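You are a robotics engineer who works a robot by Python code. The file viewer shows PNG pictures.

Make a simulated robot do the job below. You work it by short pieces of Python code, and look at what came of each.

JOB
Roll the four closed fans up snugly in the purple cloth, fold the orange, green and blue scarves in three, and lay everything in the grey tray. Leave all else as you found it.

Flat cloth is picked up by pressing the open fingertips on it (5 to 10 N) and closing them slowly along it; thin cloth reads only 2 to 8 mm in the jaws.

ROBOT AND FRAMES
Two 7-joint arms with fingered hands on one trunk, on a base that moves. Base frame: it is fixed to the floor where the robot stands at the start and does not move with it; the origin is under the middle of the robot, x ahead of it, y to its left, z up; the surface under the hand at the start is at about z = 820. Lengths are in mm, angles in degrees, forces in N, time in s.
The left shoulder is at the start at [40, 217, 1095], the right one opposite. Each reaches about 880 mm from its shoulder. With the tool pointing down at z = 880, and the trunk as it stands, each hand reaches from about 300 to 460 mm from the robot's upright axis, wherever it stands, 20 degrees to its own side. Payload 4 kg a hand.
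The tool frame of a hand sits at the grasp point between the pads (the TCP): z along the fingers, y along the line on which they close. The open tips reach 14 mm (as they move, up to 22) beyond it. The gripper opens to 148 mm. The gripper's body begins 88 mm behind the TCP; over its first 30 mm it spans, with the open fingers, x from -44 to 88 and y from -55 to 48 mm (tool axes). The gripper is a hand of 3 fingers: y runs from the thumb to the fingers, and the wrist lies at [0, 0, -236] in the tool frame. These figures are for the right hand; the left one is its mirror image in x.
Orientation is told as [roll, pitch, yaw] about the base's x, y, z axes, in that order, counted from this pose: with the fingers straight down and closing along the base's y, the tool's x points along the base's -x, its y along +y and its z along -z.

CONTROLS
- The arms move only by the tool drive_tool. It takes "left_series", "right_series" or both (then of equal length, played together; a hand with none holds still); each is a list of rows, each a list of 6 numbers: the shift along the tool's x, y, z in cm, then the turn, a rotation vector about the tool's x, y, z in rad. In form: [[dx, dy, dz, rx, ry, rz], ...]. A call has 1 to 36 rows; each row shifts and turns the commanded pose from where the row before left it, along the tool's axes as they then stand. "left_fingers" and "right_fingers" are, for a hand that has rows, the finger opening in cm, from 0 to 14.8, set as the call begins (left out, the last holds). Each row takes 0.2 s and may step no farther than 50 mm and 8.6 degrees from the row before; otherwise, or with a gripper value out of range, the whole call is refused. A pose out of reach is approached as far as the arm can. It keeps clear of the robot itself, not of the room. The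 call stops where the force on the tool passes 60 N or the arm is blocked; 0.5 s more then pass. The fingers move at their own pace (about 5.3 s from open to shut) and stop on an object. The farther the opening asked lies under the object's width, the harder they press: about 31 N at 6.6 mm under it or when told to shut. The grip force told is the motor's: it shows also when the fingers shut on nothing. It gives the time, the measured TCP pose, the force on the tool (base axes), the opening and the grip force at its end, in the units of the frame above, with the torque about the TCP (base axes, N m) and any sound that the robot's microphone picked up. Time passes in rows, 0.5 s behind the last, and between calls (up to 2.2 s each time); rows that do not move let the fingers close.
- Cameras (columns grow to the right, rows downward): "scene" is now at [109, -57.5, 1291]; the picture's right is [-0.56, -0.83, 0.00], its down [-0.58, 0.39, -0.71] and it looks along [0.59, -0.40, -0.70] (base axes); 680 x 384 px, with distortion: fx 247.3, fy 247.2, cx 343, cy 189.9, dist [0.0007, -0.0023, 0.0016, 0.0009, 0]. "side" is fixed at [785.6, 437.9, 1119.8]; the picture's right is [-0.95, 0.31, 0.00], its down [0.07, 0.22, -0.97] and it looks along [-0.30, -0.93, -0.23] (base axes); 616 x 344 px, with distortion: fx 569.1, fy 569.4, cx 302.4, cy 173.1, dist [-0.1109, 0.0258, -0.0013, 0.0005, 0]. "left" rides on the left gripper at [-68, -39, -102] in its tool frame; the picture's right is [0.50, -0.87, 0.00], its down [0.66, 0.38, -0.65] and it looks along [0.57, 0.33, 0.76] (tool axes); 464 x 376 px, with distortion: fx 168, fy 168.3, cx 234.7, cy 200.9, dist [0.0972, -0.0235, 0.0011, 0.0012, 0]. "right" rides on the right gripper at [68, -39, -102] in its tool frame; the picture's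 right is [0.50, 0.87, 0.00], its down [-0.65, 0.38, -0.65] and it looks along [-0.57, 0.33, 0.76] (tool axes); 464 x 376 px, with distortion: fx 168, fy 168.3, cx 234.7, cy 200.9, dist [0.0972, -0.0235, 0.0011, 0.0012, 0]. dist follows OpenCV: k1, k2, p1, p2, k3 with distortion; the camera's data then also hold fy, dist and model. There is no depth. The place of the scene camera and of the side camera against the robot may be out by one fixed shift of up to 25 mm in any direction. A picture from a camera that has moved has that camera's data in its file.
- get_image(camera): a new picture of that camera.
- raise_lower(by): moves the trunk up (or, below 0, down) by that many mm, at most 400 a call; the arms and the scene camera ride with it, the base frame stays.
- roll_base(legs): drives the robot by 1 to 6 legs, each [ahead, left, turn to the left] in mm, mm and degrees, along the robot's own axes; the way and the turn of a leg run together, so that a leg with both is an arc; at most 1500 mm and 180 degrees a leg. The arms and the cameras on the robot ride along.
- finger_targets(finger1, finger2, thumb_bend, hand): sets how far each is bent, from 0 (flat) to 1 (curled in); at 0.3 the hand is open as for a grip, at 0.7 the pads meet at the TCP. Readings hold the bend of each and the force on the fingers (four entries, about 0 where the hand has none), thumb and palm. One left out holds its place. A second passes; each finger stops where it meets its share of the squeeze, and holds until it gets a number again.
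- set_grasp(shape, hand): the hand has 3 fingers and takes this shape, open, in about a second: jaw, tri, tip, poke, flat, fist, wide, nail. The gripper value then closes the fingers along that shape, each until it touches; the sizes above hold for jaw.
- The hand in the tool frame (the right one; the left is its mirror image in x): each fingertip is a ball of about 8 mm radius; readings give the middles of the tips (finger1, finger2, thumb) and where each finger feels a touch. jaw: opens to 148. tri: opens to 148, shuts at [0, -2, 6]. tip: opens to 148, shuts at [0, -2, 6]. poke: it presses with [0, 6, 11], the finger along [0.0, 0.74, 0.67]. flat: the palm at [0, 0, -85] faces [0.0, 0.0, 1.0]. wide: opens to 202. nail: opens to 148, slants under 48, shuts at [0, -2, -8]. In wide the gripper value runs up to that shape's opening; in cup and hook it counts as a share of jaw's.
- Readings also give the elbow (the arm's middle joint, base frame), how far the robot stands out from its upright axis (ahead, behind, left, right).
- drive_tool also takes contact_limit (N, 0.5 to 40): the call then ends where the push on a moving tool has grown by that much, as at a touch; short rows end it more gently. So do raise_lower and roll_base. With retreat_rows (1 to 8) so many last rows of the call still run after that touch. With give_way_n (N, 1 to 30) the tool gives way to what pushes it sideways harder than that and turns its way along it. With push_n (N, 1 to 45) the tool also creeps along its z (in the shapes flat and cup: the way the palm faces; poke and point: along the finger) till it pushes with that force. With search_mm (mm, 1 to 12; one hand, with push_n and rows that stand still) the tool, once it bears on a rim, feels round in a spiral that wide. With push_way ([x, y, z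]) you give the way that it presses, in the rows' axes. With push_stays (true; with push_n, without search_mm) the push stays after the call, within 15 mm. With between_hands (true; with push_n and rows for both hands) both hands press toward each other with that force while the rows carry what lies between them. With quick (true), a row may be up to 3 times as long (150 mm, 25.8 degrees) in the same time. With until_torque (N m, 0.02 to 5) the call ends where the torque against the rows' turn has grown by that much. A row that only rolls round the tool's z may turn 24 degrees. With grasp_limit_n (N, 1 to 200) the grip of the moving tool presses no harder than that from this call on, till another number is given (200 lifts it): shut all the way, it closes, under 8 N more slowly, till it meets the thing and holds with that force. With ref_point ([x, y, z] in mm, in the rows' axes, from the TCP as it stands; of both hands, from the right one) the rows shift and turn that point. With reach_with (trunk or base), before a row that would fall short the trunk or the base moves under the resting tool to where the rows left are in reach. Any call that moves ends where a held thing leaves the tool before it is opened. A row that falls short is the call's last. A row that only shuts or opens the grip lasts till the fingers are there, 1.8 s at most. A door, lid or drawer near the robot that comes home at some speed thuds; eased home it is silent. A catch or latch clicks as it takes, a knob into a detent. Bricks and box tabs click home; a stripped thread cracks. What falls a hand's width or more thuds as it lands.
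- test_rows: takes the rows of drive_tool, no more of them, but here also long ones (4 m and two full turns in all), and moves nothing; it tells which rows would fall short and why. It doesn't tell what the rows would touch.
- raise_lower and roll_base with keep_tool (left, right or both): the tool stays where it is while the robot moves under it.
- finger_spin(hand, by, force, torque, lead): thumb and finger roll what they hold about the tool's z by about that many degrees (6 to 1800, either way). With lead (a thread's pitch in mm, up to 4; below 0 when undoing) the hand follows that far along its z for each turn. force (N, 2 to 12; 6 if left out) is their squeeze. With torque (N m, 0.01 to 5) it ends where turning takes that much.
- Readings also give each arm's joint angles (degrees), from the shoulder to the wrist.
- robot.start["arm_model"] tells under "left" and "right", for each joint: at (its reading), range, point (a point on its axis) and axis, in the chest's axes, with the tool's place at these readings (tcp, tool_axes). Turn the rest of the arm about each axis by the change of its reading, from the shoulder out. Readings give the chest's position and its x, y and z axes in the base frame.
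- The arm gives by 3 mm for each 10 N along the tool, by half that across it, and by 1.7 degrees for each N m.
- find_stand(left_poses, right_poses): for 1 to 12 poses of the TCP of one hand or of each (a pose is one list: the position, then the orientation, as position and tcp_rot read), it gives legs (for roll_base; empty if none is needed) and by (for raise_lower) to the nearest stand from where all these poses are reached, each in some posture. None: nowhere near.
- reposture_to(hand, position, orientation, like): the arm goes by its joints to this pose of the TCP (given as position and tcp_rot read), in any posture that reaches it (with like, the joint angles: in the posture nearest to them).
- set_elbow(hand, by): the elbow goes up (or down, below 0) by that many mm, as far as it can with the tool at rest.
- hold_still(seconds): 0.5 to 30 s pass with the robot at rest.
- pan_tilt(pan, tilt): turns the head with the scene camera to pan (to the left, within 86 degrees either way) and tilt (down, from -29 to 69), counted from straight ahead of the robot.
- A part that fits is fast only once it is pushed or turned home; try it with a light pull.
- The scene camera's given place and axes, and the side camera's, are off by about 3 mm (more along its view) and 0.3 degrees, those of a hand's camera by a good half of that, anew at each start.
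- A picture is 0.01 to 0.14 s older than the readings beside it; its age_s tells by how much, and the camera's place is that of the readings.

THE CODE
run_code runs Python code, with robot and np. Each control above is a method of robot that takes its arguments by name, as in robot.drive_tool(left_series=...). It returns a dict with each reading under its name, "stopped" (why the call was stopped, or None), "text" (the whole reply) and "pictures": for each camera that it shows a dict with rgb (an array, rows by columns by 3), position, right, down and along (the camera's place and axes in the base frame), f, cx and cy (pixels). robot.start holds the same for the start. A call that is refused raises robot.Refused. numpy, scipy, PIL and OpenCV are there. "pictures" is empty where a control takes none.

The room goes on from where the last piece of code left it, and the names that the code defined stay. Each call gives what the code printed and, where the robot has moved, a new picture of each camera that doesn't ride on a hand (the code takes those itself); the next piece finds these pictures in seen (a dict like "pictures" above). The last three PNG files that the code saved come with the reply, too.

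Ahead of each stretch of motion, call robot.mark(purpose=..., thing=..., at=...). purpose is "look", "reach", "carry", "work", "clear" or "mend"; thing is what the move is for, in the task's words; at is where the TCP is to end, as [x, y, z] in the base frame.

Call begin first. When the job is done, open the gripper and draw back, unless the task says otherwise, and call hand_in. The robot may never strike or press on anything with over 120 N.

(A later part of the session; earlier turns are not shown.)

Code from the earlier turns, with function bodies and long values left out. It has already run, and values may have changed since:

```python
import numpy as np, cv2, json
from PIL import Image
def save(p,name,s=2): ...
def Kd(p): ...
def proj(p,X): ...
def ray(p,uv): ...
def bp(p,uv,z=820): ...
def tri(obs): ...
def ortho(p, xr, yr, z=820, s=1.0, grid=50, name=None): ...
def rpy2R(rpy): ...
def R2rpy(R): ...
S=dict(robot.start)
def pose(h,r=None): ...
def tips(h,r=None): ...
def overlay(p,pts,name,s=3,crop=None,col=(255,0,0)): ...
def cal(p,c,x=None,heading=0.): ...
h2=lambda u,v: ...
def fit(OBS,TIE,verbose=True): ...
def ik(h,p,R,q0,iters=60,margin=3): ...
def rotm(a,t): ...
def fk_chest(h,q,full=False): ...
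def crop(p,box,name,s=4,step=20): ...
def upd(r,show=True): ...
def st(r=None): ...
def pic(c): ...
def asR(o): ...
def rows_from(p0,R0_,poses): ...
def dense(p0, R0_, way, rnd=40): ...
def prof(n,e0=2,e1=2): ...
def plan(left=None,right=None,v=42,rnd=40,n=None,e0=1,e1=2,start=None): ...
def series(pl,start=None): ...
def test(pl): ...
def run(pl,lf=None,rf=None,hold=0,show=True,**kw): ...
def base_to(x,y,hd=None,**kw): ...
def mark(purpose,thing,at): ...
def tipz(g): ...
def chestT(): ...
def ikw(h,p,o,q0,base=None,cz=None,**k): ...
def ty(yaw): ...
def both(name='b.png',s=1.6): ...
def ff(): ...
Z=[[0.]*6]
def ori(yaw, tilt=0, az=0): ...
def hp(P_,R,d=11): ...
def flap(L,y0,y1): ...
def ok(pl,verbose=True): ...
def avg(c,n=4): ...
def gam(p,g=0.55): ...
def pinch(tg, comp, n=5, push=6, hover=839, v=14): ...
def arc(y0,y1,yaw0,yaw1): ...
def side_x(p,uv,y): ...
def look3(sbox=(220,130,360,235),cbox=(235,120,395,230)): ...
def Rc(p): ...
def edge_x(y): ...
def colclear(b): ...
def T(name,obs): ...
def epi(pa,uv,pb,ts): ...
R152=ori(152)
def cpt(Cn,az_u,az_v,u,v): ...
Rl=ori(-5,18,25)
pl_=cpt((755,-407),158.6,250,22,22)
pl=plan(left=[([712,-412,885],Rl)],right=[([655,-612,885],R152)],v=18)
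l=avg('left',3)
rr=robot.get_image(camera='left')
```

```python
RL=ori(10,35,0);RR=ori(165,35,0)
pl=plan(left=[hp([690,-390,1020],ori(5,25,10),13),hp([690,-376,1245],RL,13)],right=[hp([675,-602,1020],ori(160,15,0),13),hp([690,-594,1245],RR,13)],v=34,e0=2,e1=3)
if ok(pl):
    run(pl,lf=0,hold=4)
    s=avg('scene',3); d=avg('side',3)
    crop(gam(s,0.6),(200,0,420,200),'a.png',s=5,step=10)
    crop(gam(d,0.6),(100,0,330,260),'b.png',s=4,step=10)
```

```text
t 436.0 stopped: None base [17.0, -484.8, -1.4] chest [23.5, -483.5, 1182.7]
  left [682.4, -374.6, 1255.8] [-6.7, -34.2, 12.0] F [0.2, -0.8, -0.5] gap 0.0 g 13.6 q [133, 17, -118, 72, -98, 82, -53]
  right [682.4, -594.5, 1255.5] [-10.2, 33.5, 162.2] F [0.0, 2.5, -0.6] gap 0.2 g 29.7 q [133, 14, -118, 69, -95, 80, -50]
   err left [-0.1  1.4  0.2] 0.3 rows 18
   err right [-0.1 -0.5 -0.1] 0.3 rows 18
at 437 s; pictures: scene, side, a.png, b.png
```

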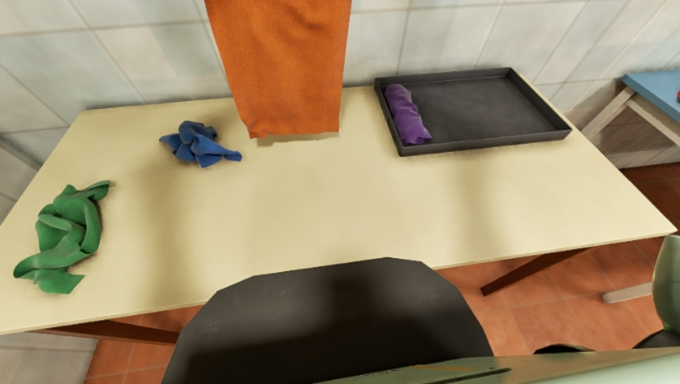

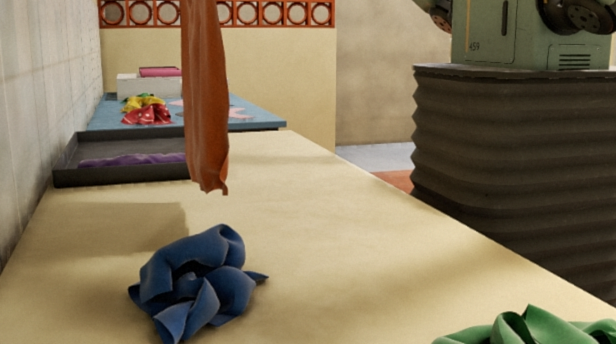

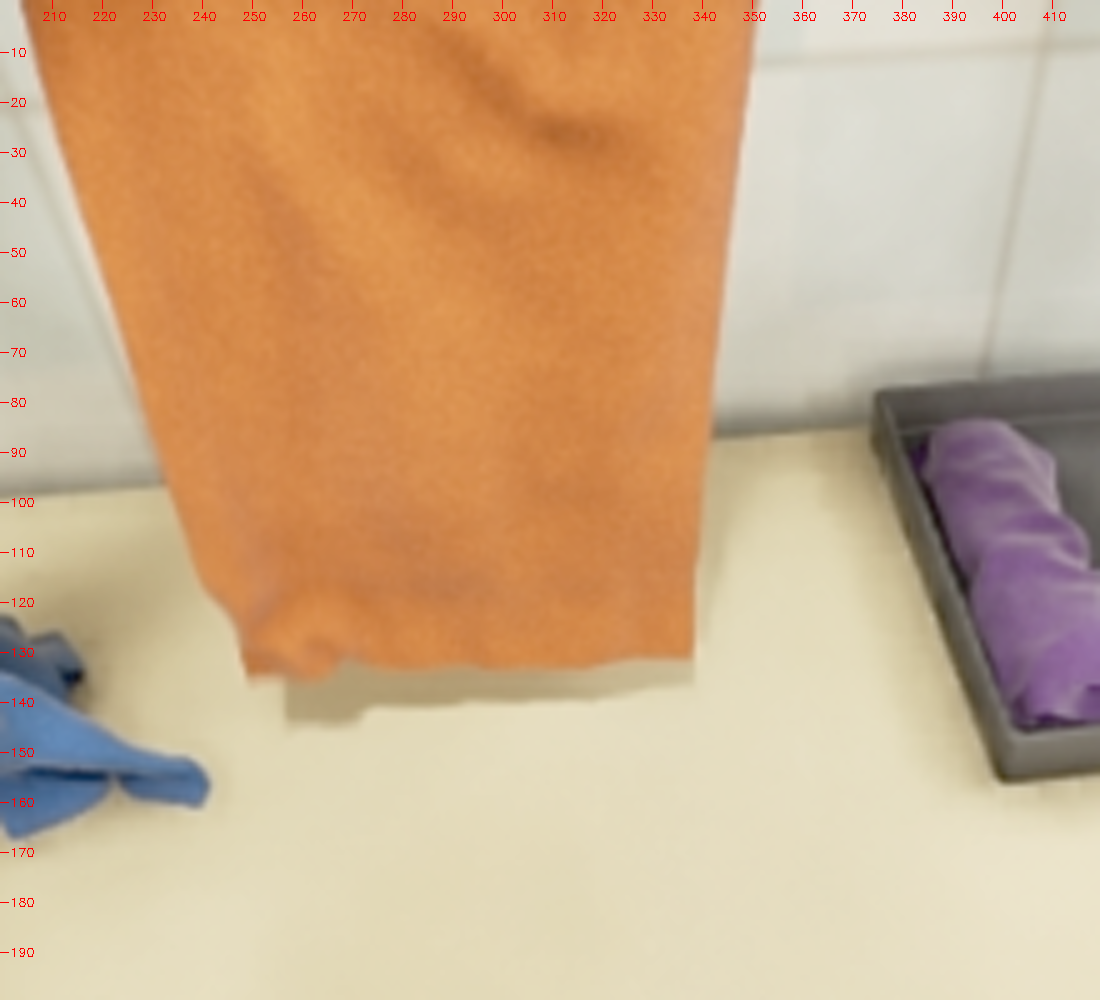

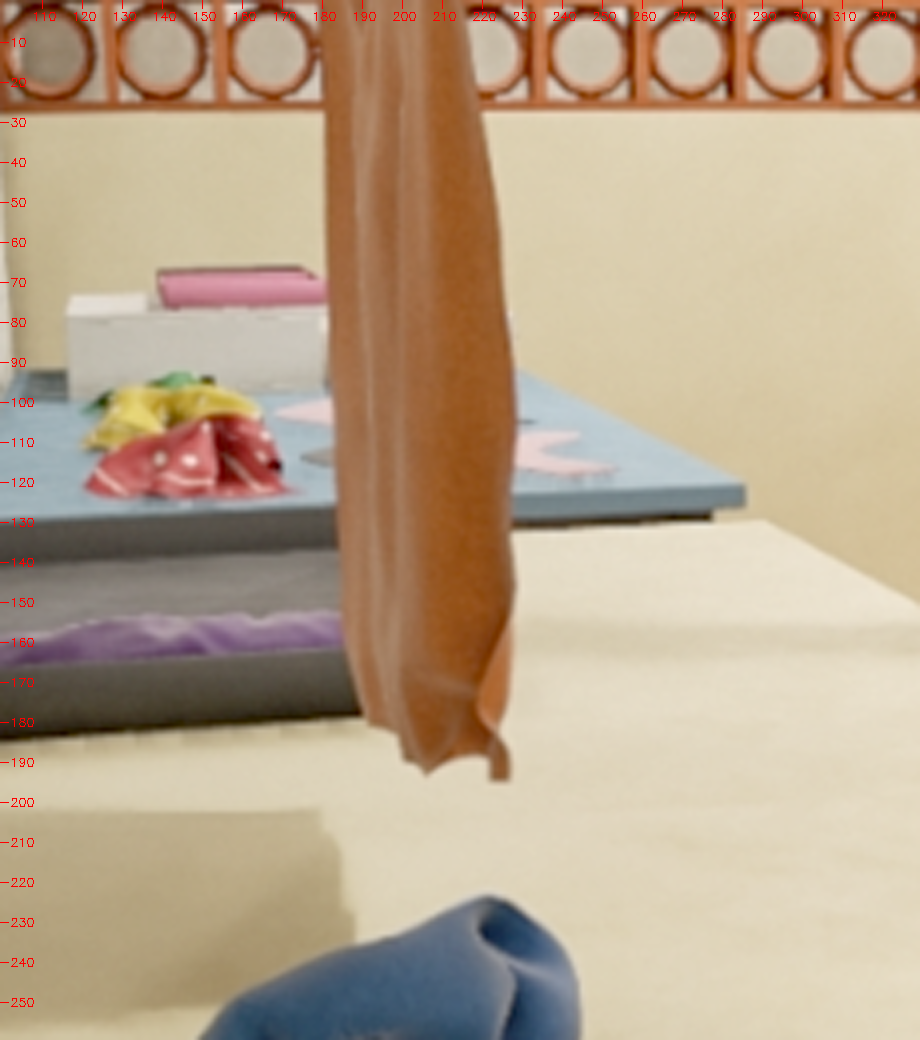

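```python
for nm,a_,b_ in [('R',(338,131),(191,180)),('R2',(338,131),(200,184)),('L',(249,136),(226,194)),('L2',(249,136),(205,193))]:
    print(nm,tri([(s,a_),(d,b_)]))
l=avg('left',2); r=avg('right',2)
both('a.png')
```

```text
R (array([ 675.43224311, -571.39386835,  860.74156412]), [3.2, 3.2])
R2 (array([ 665.22716117, -568.45785141,  859.3886531 ]), [11.3, 11.3])
L (array([ 655.50094418, -332.28360579,  896.05173373]), [3.9, 3.9])
L2 (array([ 677.08701817, -331.1256127 ,  891.64831765]), [7.3, 7.3])
at 437 s; pictures: a.png
```

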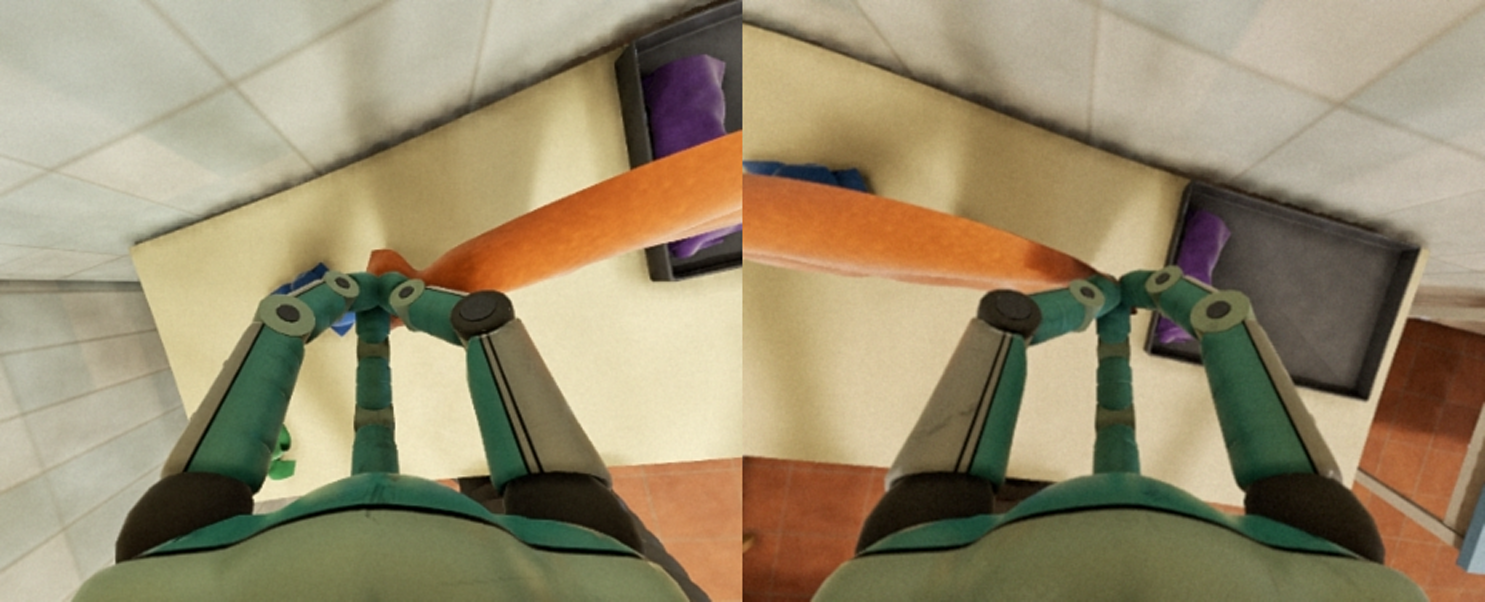

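```python
mark('work','orange scarf',[400,-485,935])
def LR(x,z,tl,dz=-20,dx=0,yl=-378,yr=-591,yawl=10,yawr=165):
    az=0 if tl>=0 else 180
    return hp([x+dx,yl,z+dz],ori(yawl,abs(tl),az),13),hp([x,yr,z],ori(yawr,abs(tl),az),13)
W_=[LR(700,1222,35),LR(660,1180,33),LR(520,1048,24),LR(405,938,12)]
pl=plan(left=[w[0] for w in W_],right=[w[1] for w in W_],v=26,rnd=30,e0=2,e1=3)
if ok(pl):
    run(pl,hold=2)
    s=avg('scene',3); d=avg('side',3)
    ortho(gam(s,0.7),(340,760),(-700,-260),z=823,s=2.2,grid=20,name='a.png')
    crop(gam(d,0.6),(170,100,450,260),'b.png',s=4,step=10)
```

```text
t 442.5 stopped: None base [17.0, -484.8, -1.4] chest [22.7, -483.5, 1182.4]
  left [403.8, -380.3, 929.6] [-2.5, -11.8, 10.6] F [0.2, 0.5, 0.5] gap 0.0 g 13.7 q [114, 25, -124, 136, -124, 73, 12]
  right [403.3, -590.0, 950.1] [-3.3, 11.4, 164.5] F [0.5, 0.3, 0.1] gap 0.0 g 29.8 q [119, 22, -124, 134, -118, 70, 14]
   err left [ 1.5 -2.3 -1.1] 0.5 rows 22
   err right [ 1.   1.  -0.6] 0.3 rows 22
at 442 s; pictures: scene, side, a.png, b.png
```

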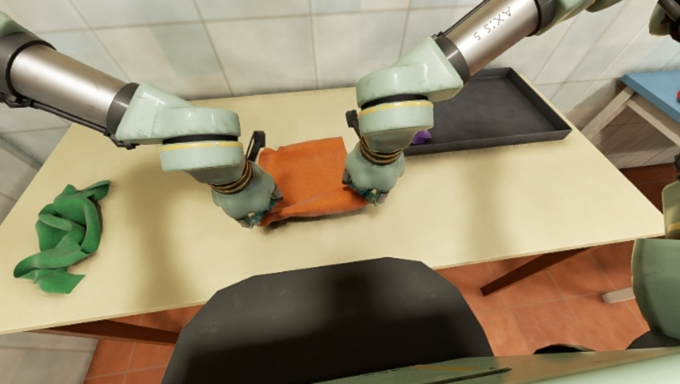

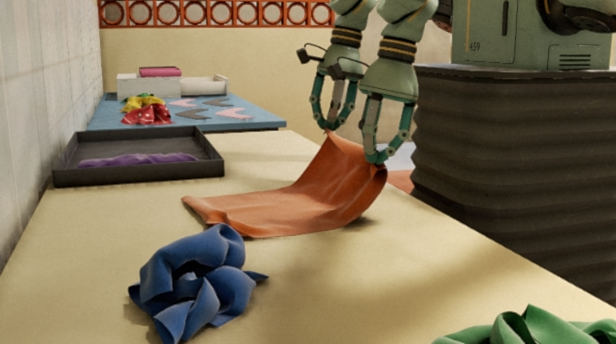

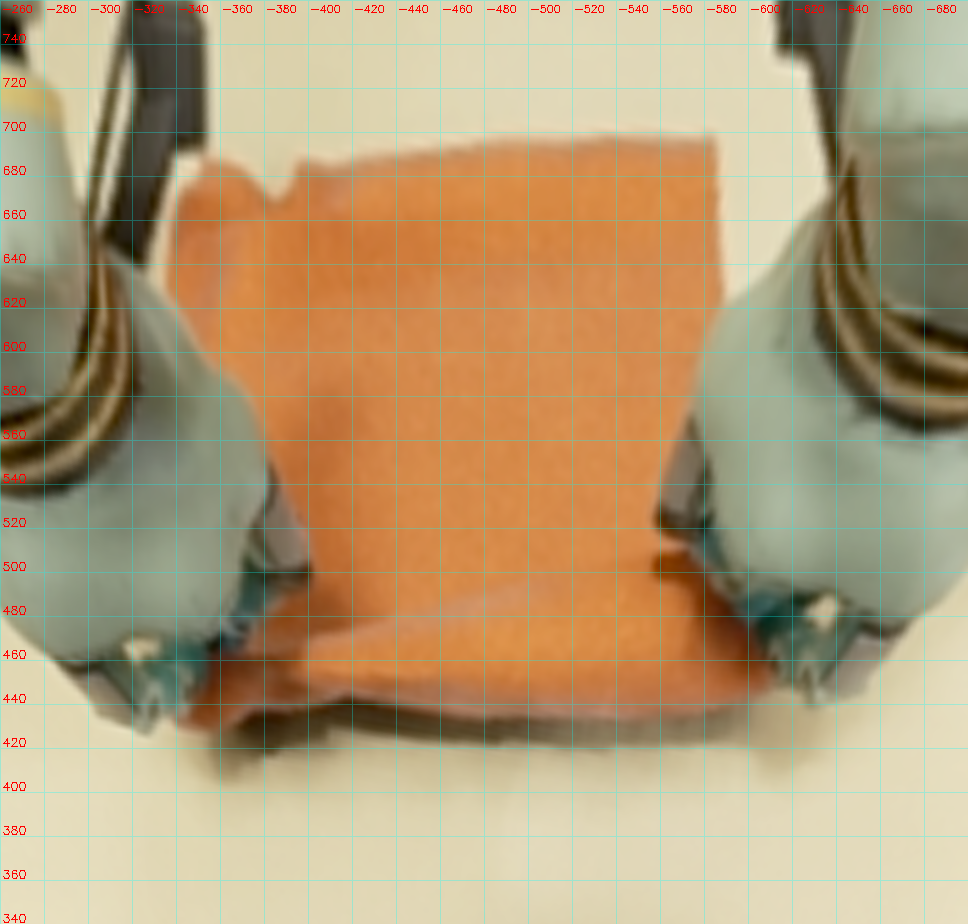

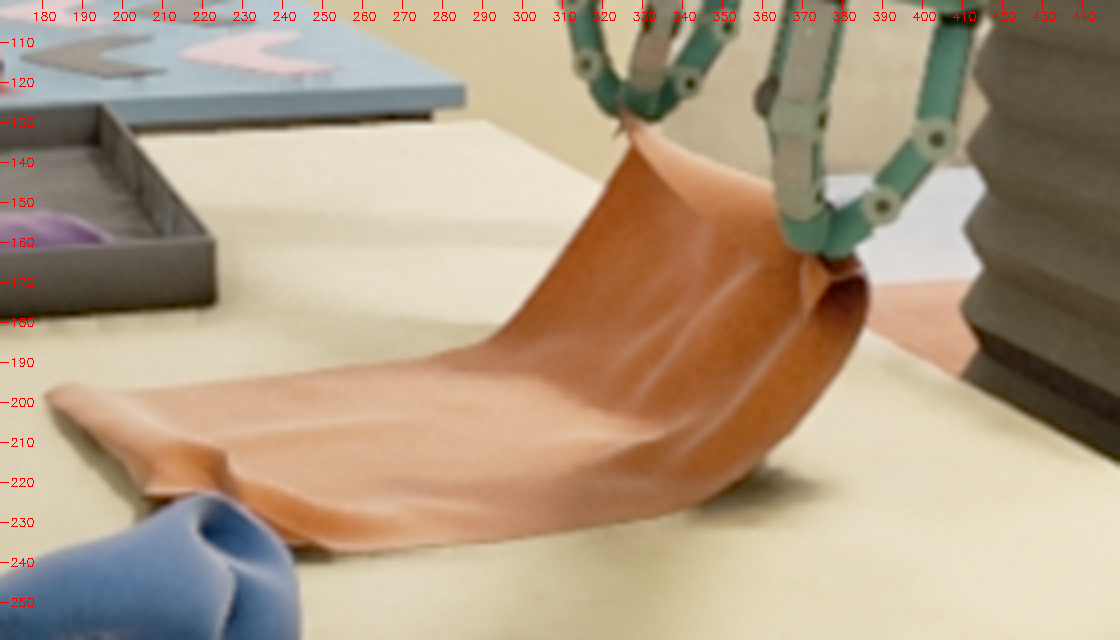

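```python
mark('work','orange scarf',[520,-475,842])
def LR2(pl_,pr_,tl,tr,yawl=10,yawr=165):
    return hp(pl_,ori(yawl,abs(tl),0 if tl>=0 else 180),13),hp(pr_,ori(yawr,abs(tr),0 if tr>=0 else 180),13)
W_=[LR2([442,-376,906],[450,-587,925],12,8),LR2([476,-373,882],[490,-584,897],12,4),LR2([498,-370,856],[515,-581,865],12,0),LR2([508,-369,831],[527,-580,831],12,0)]
pl=plan(left=[w[0] for w in W_],right=[w[1] for w in W_],v=18,rnd=20,e0=2,e1=3)
if ok(pl):
    run(pl,hold=2)
    s=avg('scene',3); d=avg('side',3)
    ortho(gam(s,0.7),(340,760),(-700,-260),z=823,s=2.2,grid=20,name='a.png')
    crop(gam(d,0.6),(170,130,450,260),'b.png',s=4,step=10)
    both('c.png')
```

```text
t 445.5 stopped: None base [17.0, -484.9, -1.4] chest [23.5, -483.4, 1183.0]
  left [505.4, -369.0, 843.8] [-2.0, -12.0, 10.0] F [0.1, 0.2, 0.6] gap 0.0 g 13.8 q [101, 25, -127, 112, -125, 66, -4]
  right [526.9, -580.2, 844.9] [-0.2, 0.3, 165.1] F [0.3, 0.1, 0.2] gap 0.0 g 30.3 q [101, 16, -127, 92, -97, 65, -24]
   err left [0.1 0.  0.1] 0.3 rows 14
   err right [-0.1 -0.2  0.9] 0.4 rows 14
at 446 s; pictures: scene, side, a.png, b.png, c.png
```

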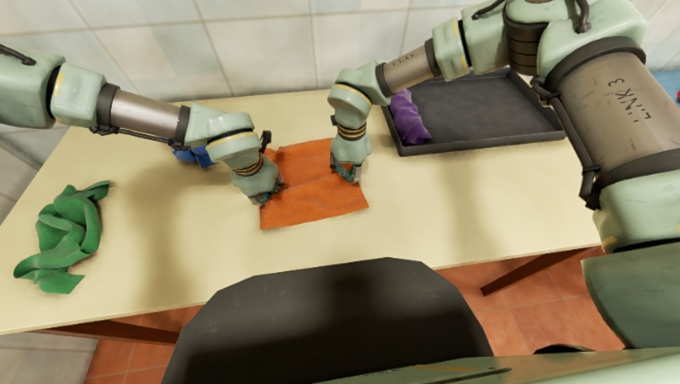

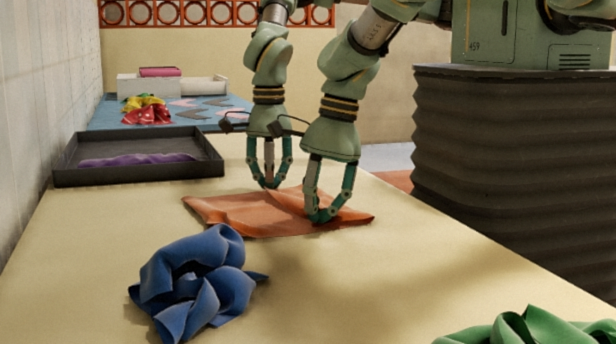

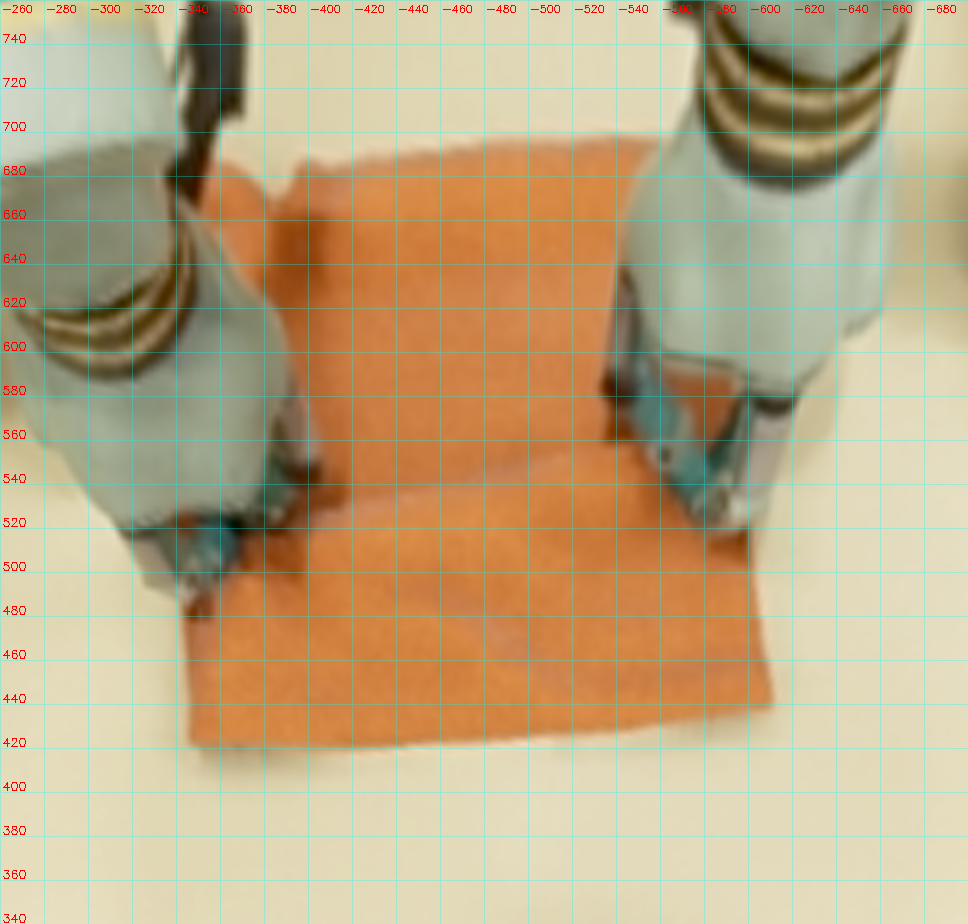

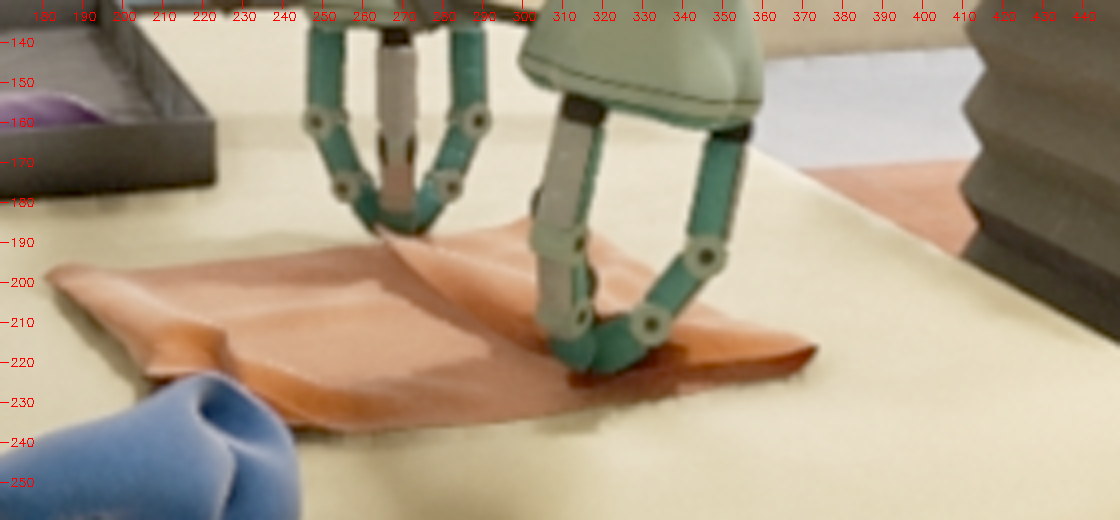

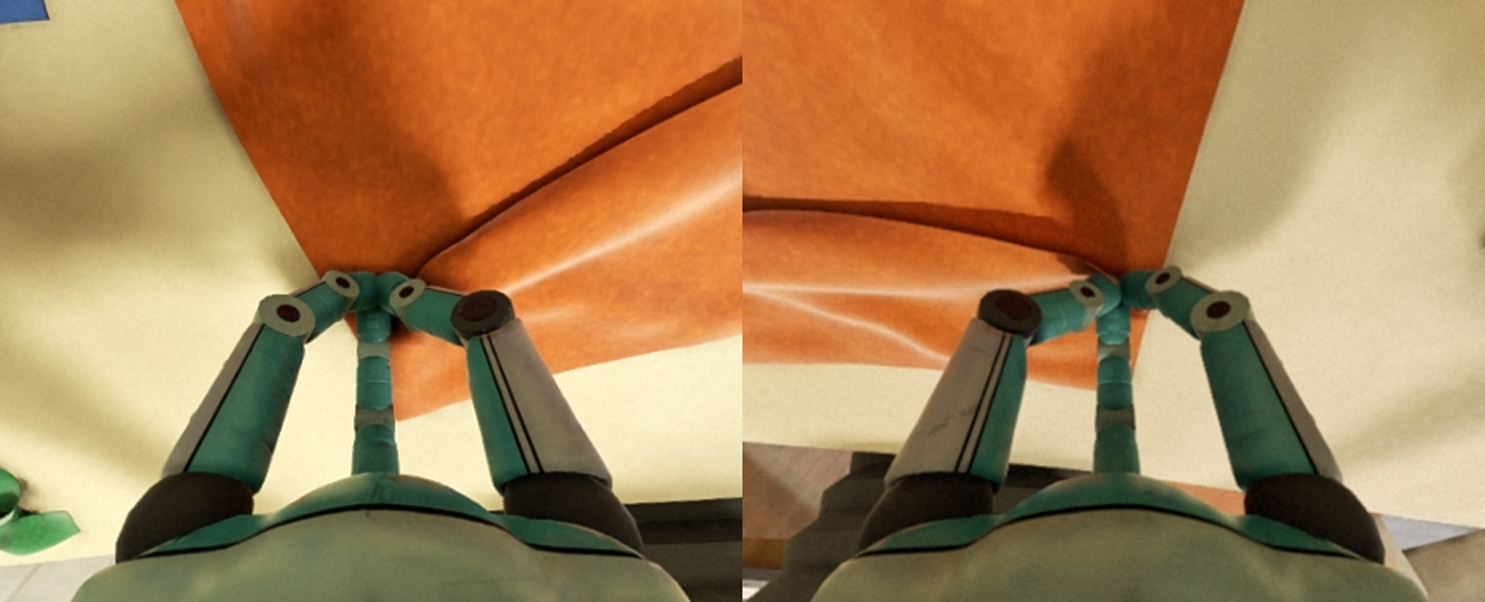

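```python
w=LR2([522,-367,829],[534,-582,829],12,0)
run(plan(left=[w[0]],right=[w[1]],n=3),show=False)
mark('clear','orange scarf',[525,-475,880])
upd(robot.drive_tool(left_series=Z*3,right_series=Z*3,left_fingers=3.8,right_fingers=3.8),show=False)
mark('reach','orange scarf',[665,-462,880])
RL=ori(18,3,20);RR=ori(169,3,-20)
pl=plan(left=[([524,-365,885],ori(10,10,0)),([655,-358,888],RL)],right=[([538,-582,885],ori(165)),([668,-566,885],RR)],v=30,rnd=25)
if ok(pl):
    run(pl)
    s=avg('scene',3); d=avg('side',3); l=avg('left',3); r=avg('right',3)
    ortho(gam(s,0.7),(380,760),(-680,-260),z=825,s=2.4,grid=20,name='a.png')
    a=ortho(gam(l,0.7),(590,730),(-440,-300),z=825,s=5,grid=20)
    b=ortho(gam(r,0.7),(590,730),(-630,-490),z=825,s=5,grid=20)
    Image.fromarray(np.hstack([a,b])).save('b.png')
    crop(gam(d,0.6),(170,160,400,250),'c.png',s=6,step=10)
```

```text
t 450.6 stopped: None base [17.0, -484.8, -1.4] chest [24.5, -483.3, 1182.9]
  left [655.8, -357.6, 887.2] [0.1, -2.8, 18.2] F [0.0, 0.4, 0.2] gap 40.1 g 0.1 q [98, 14, -122, 61, -93, 79, -52]
  right [667.9, -566.4, 885.0] [0.2, 3.1, 168.8] F [0.4, 0.0, -0.4] gap 37.6 g 0.1 q [96, 2, -124, 47, -87, 81, -64]
   err left [ 0.8  0.4 -0.8] 0.3 rows 7
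   err right [-0.1 -0.4  0. ] 0.4 rows 7
at 451 s; pictures: scene, side, a.png, b.png, c.png
```

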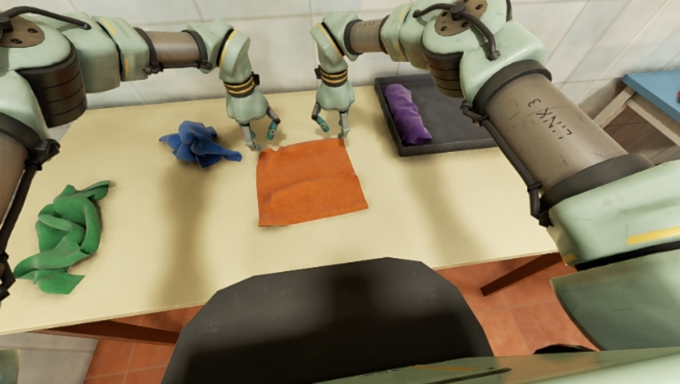

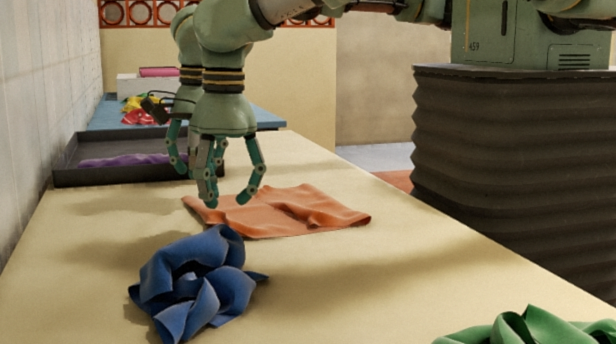

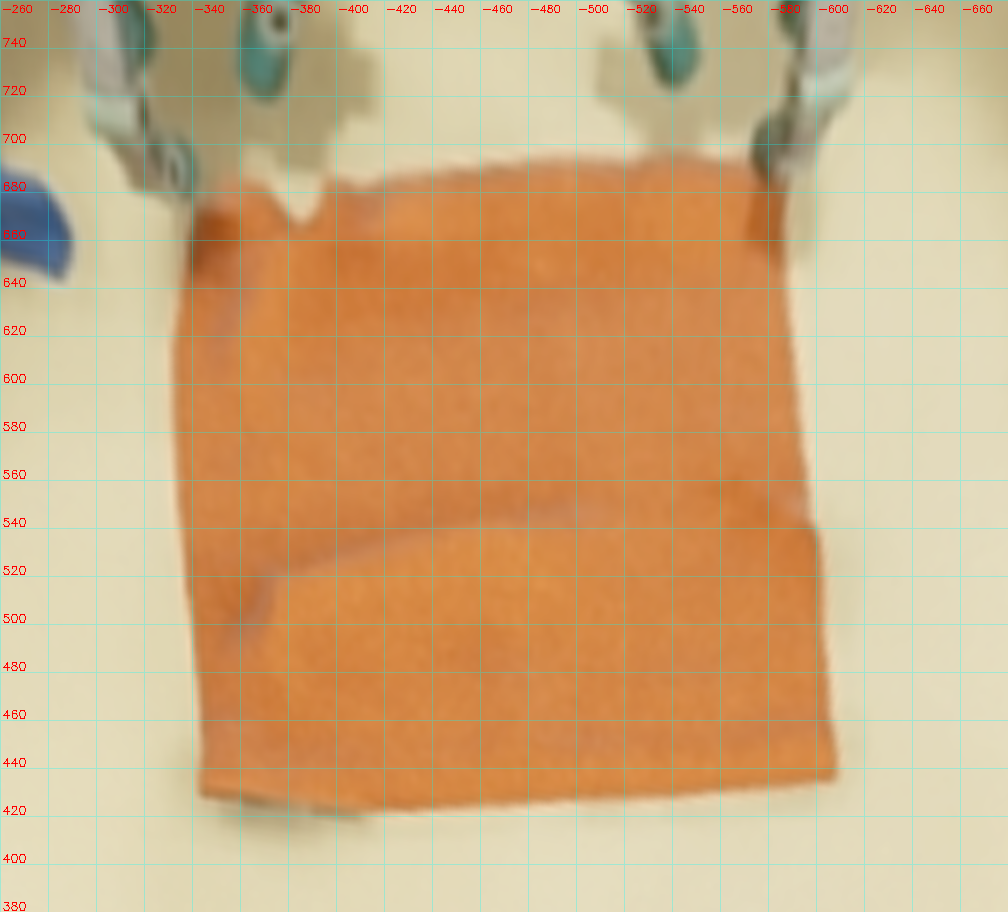

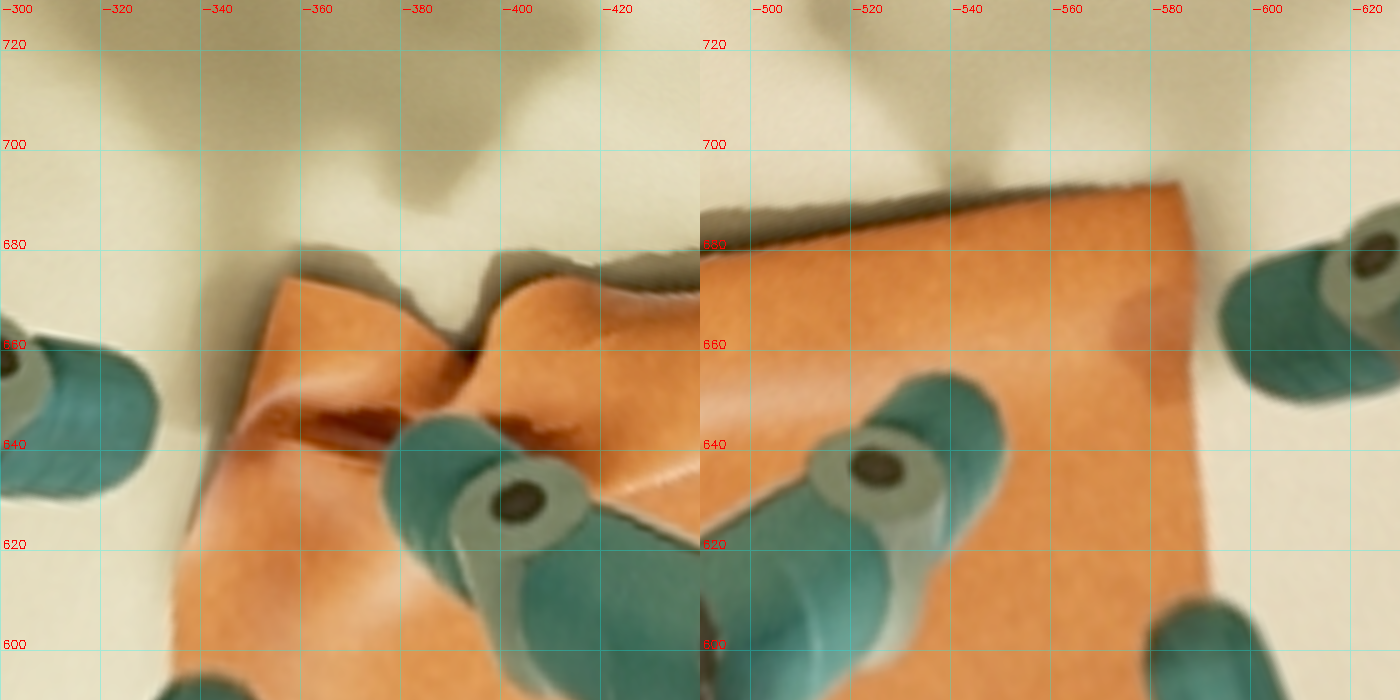

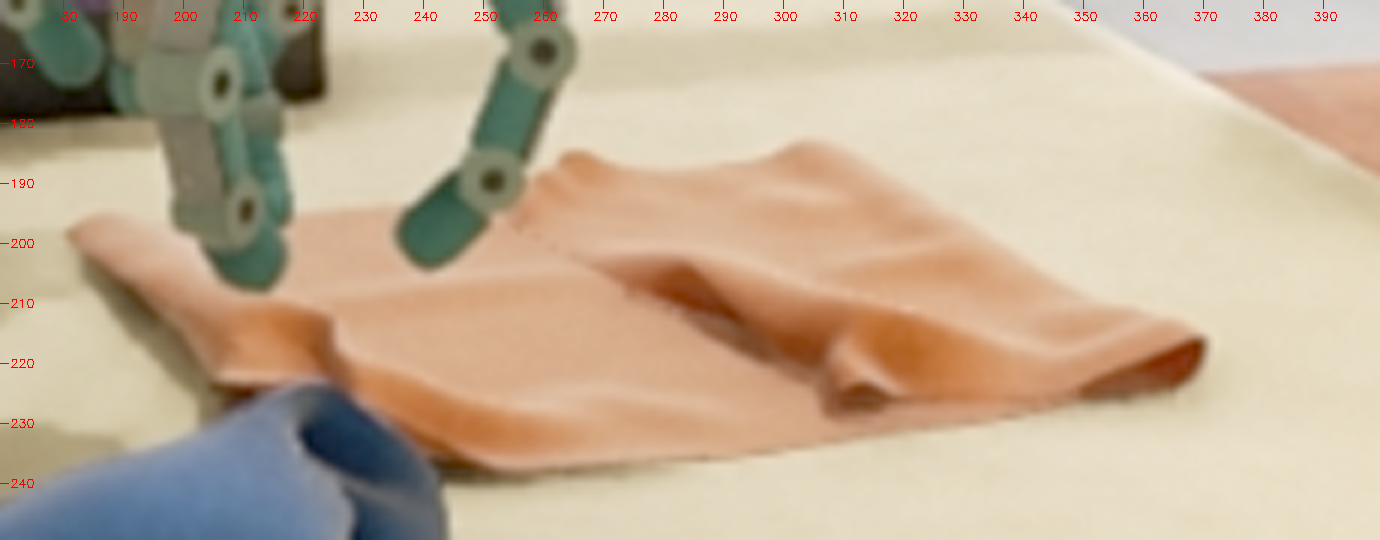

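```python
RL=ori(-3);RR=ori(169,2,-40)
pr=cpt((693,-586),184,96,20,20); pl_=np.array([652,-367]); print(pr)
mark('reach','orange scarf',[*pl_,836])
pl=plan(left=[([*pl_,860],RL),([*pl_,840],RL)],right=[([*pr,860],RR),([*pr,840],RR)],v=22,rnd=8,e1=3)
if ok(pl):
    run(pl,show=False)
    upd(robot.drive_tool(left_series=Z*4,right_series=Z*4,push_n=7))
    l=avg('left',2); r=avg('right',2)
    a=ortho(gam(l,0.7),(590,730),(-440,-300),z=823,s=5,grid=20)
    b=ortho(gam(r,0.7),(590,730),(-630,-490),z=823,s=5,grid=20)
    Image.fromarray(np.hstack([a,b])).save('b.png')
    print(tips('left'),tips('right'))
```

```text
[ 670.95814973 -567.50469157]
t 455.2 stopped: None base [17.0, -484.8, -1.4] chest [22.5, -483.1, 1183.0]
  left [651.1, -367.3, 834.6] [-0.2, -0.1, -3.1] F [-0.9, 0.0, 7.6] gap 25.7 g 0.9 q [91, 12, -121, 54, -91, 78, -76]
  right [670.1, -567.8, 837.2] [0.9, 1.7, 168.9] F [0.9, 1.4, 6.3] gap 38.2 g 0.0 q [89, -1, -125, 36, -86, 81, -71]
[[ 667.74375821 -359.70646789  829.5986419 ]
 [ 635.72863911 -357.27156946  829.54017341]
 [ 650.58005237 -386.31844587  829.26723606]] [[ 690.93294883 -585.64667927  831.51719419]
 [ 645.76372109 -575.96487648  830.43388435]
 [ 675.02332267 -541.03854107  831.15970119]]
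at 455 s; pictures: scene, side, b.png
```

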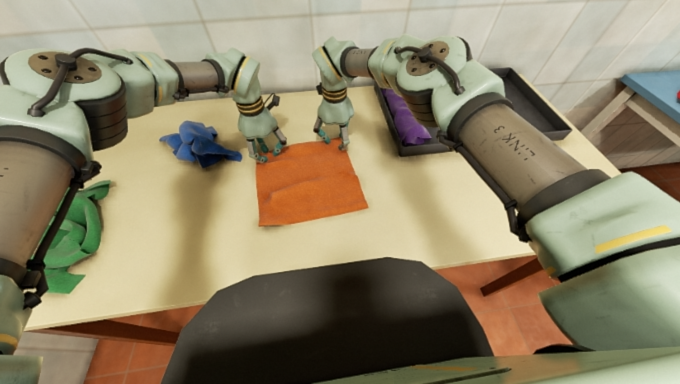

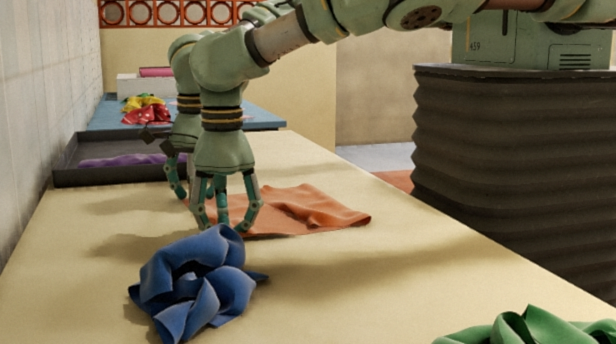

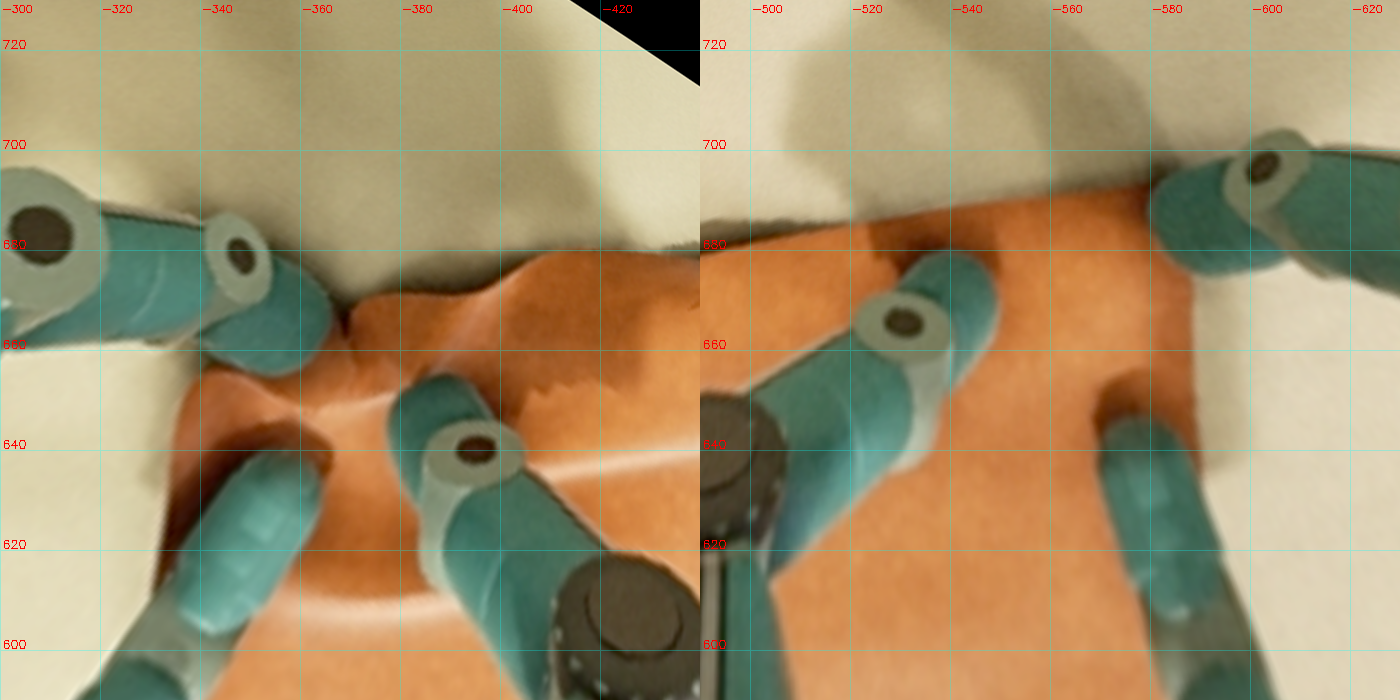

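```python
pl=plan(left=[(pose('left')[0]+[0,0,0],None)],right=[(pose('right')[0]+[-2,2,-0.5],None)],n=6,e0=0,e1=0)
run(pl,lf=0,rf=0,hold=2,push_n=7,grasp_limit_n=30)
mark('work','orange scarf',[470,-478,905])
W_=[LR2([641,-365,862],[660,-569,865],6,6,-3,169),LR2([607,-366,900],[626,-573,908],12,12,-3,169)]
pl=plan(left=[w[0] for w in W_],right=[w[1] for w in W_],v=20,rnd=20,e0=1,e1=1)
if ok(pl): run(pl,hold=1)
```

```text
t 459.1 stopped: None base [17.0, -484.9, -1.4] chest [22.6, -483.7, 1183.0]
  left [651.2, -368.0, 831.6] [-0.1, -0.1, -3.1] F [-0.6, -0.2, 6.9] gap 19.6 g 29.9 q [91, 12, -121, 53, -91, 78, -76]
  right [669.6, -567.1, 835.6] [1.1, 1.9, 168.9] F [1.1, -1.4, 6.4] gap 11.2 g 29.6 q [89, -2, -125, 36, -87, 81, -70]
   err left [ 0.1 -0.7 -3. ] 0.1 rows 8
   err right [ 1.5 -1.3 -1.1] 0.3 rows 8
t 461.7 stopped: None base [17.0, -484.9, -1.4] chest [24.1, -483.3, 1182.9]
  left [603.2, -365.3, 909.6] [0.5, -11.7, -3.1] F [0.0, -0.3, -0.2] gap 19.4 g 29.9 q [105, 23, -123, 91, -106, 69, -44]
  right [622.2, -572.3, 916.6] [-2.4, 11.3, 169.1] F [0.8, 0.4, 0.0] gap 11.0 g 30.0 q [106, 13, -125, 80, -97, 67, -36]
   err left [-1.1  0.7 -3.1] 0.3 rows 7
   err right [-1.1  0.7 -4.1] 0.6 rows 7
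at 462 s; pictures: scene, side
```

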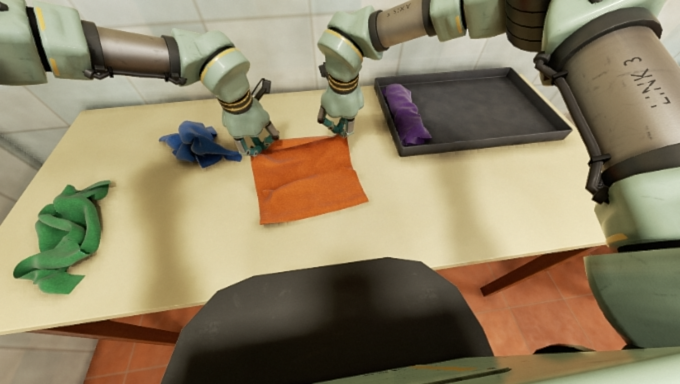

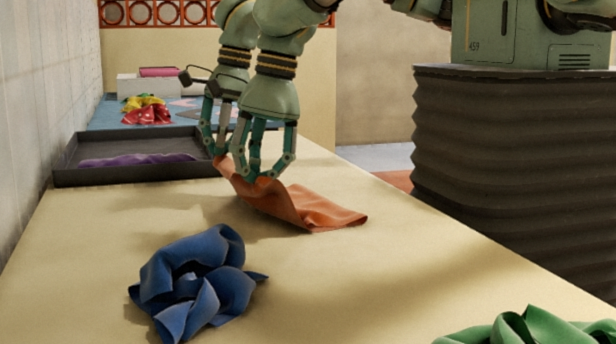

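```python
W_=[LR2([560,-368,918],[574,-578,928],20,20,-3,169),LR2([520,-370,912],[528,-581,922],26,26,-3,169),LR2([482,-372,884],[484,-584,890],30,30,-3,169)]
pl=plan(left=[w[0] for w in W_],right=[w[1] for w in W_],v=20,rnd=20,e0=1,e1=2)
if ok(pl):
    run(pl,hold=1)
    s=avg('scene',3); d=avg('side',3)
    ortho(gam(s,0.7),(380,760),(-680,-260),z=825,s=2.4,grid=20,name='a.png')
    crop(gam(d,0.6),(210,120,410,250),'c.png',s=6,step=10)
    both('b.png')
```

```text
t 465.0 stopped: None base [17.0, -484.8, -1.4] chest [23.0, -483.4, 1182.3]
  left [476.8, -372.7, 894.7] [1.6, -30.2, -3.4] F [0.0, -0.2, -0.1] gap 19.4 g 30.3 q [107, 23, -131, 133, -156, 82, 8]
  right [478.4, -583.1, 900.2] [-6.2, 29.7, 167.3] F [0.5, 1.5, 0.0] gap 10.8 g 30.3 q [111, 16, -133, 130, -152, 76, 27]
   err left [ 1.3 -0.7 -0.6] 0.3 rows 11
   err right [ 0.9  0.9 -1.1] 0.3 rows 11
at 465 s; pictures: scene, side, a.png, c.png, b.png
```

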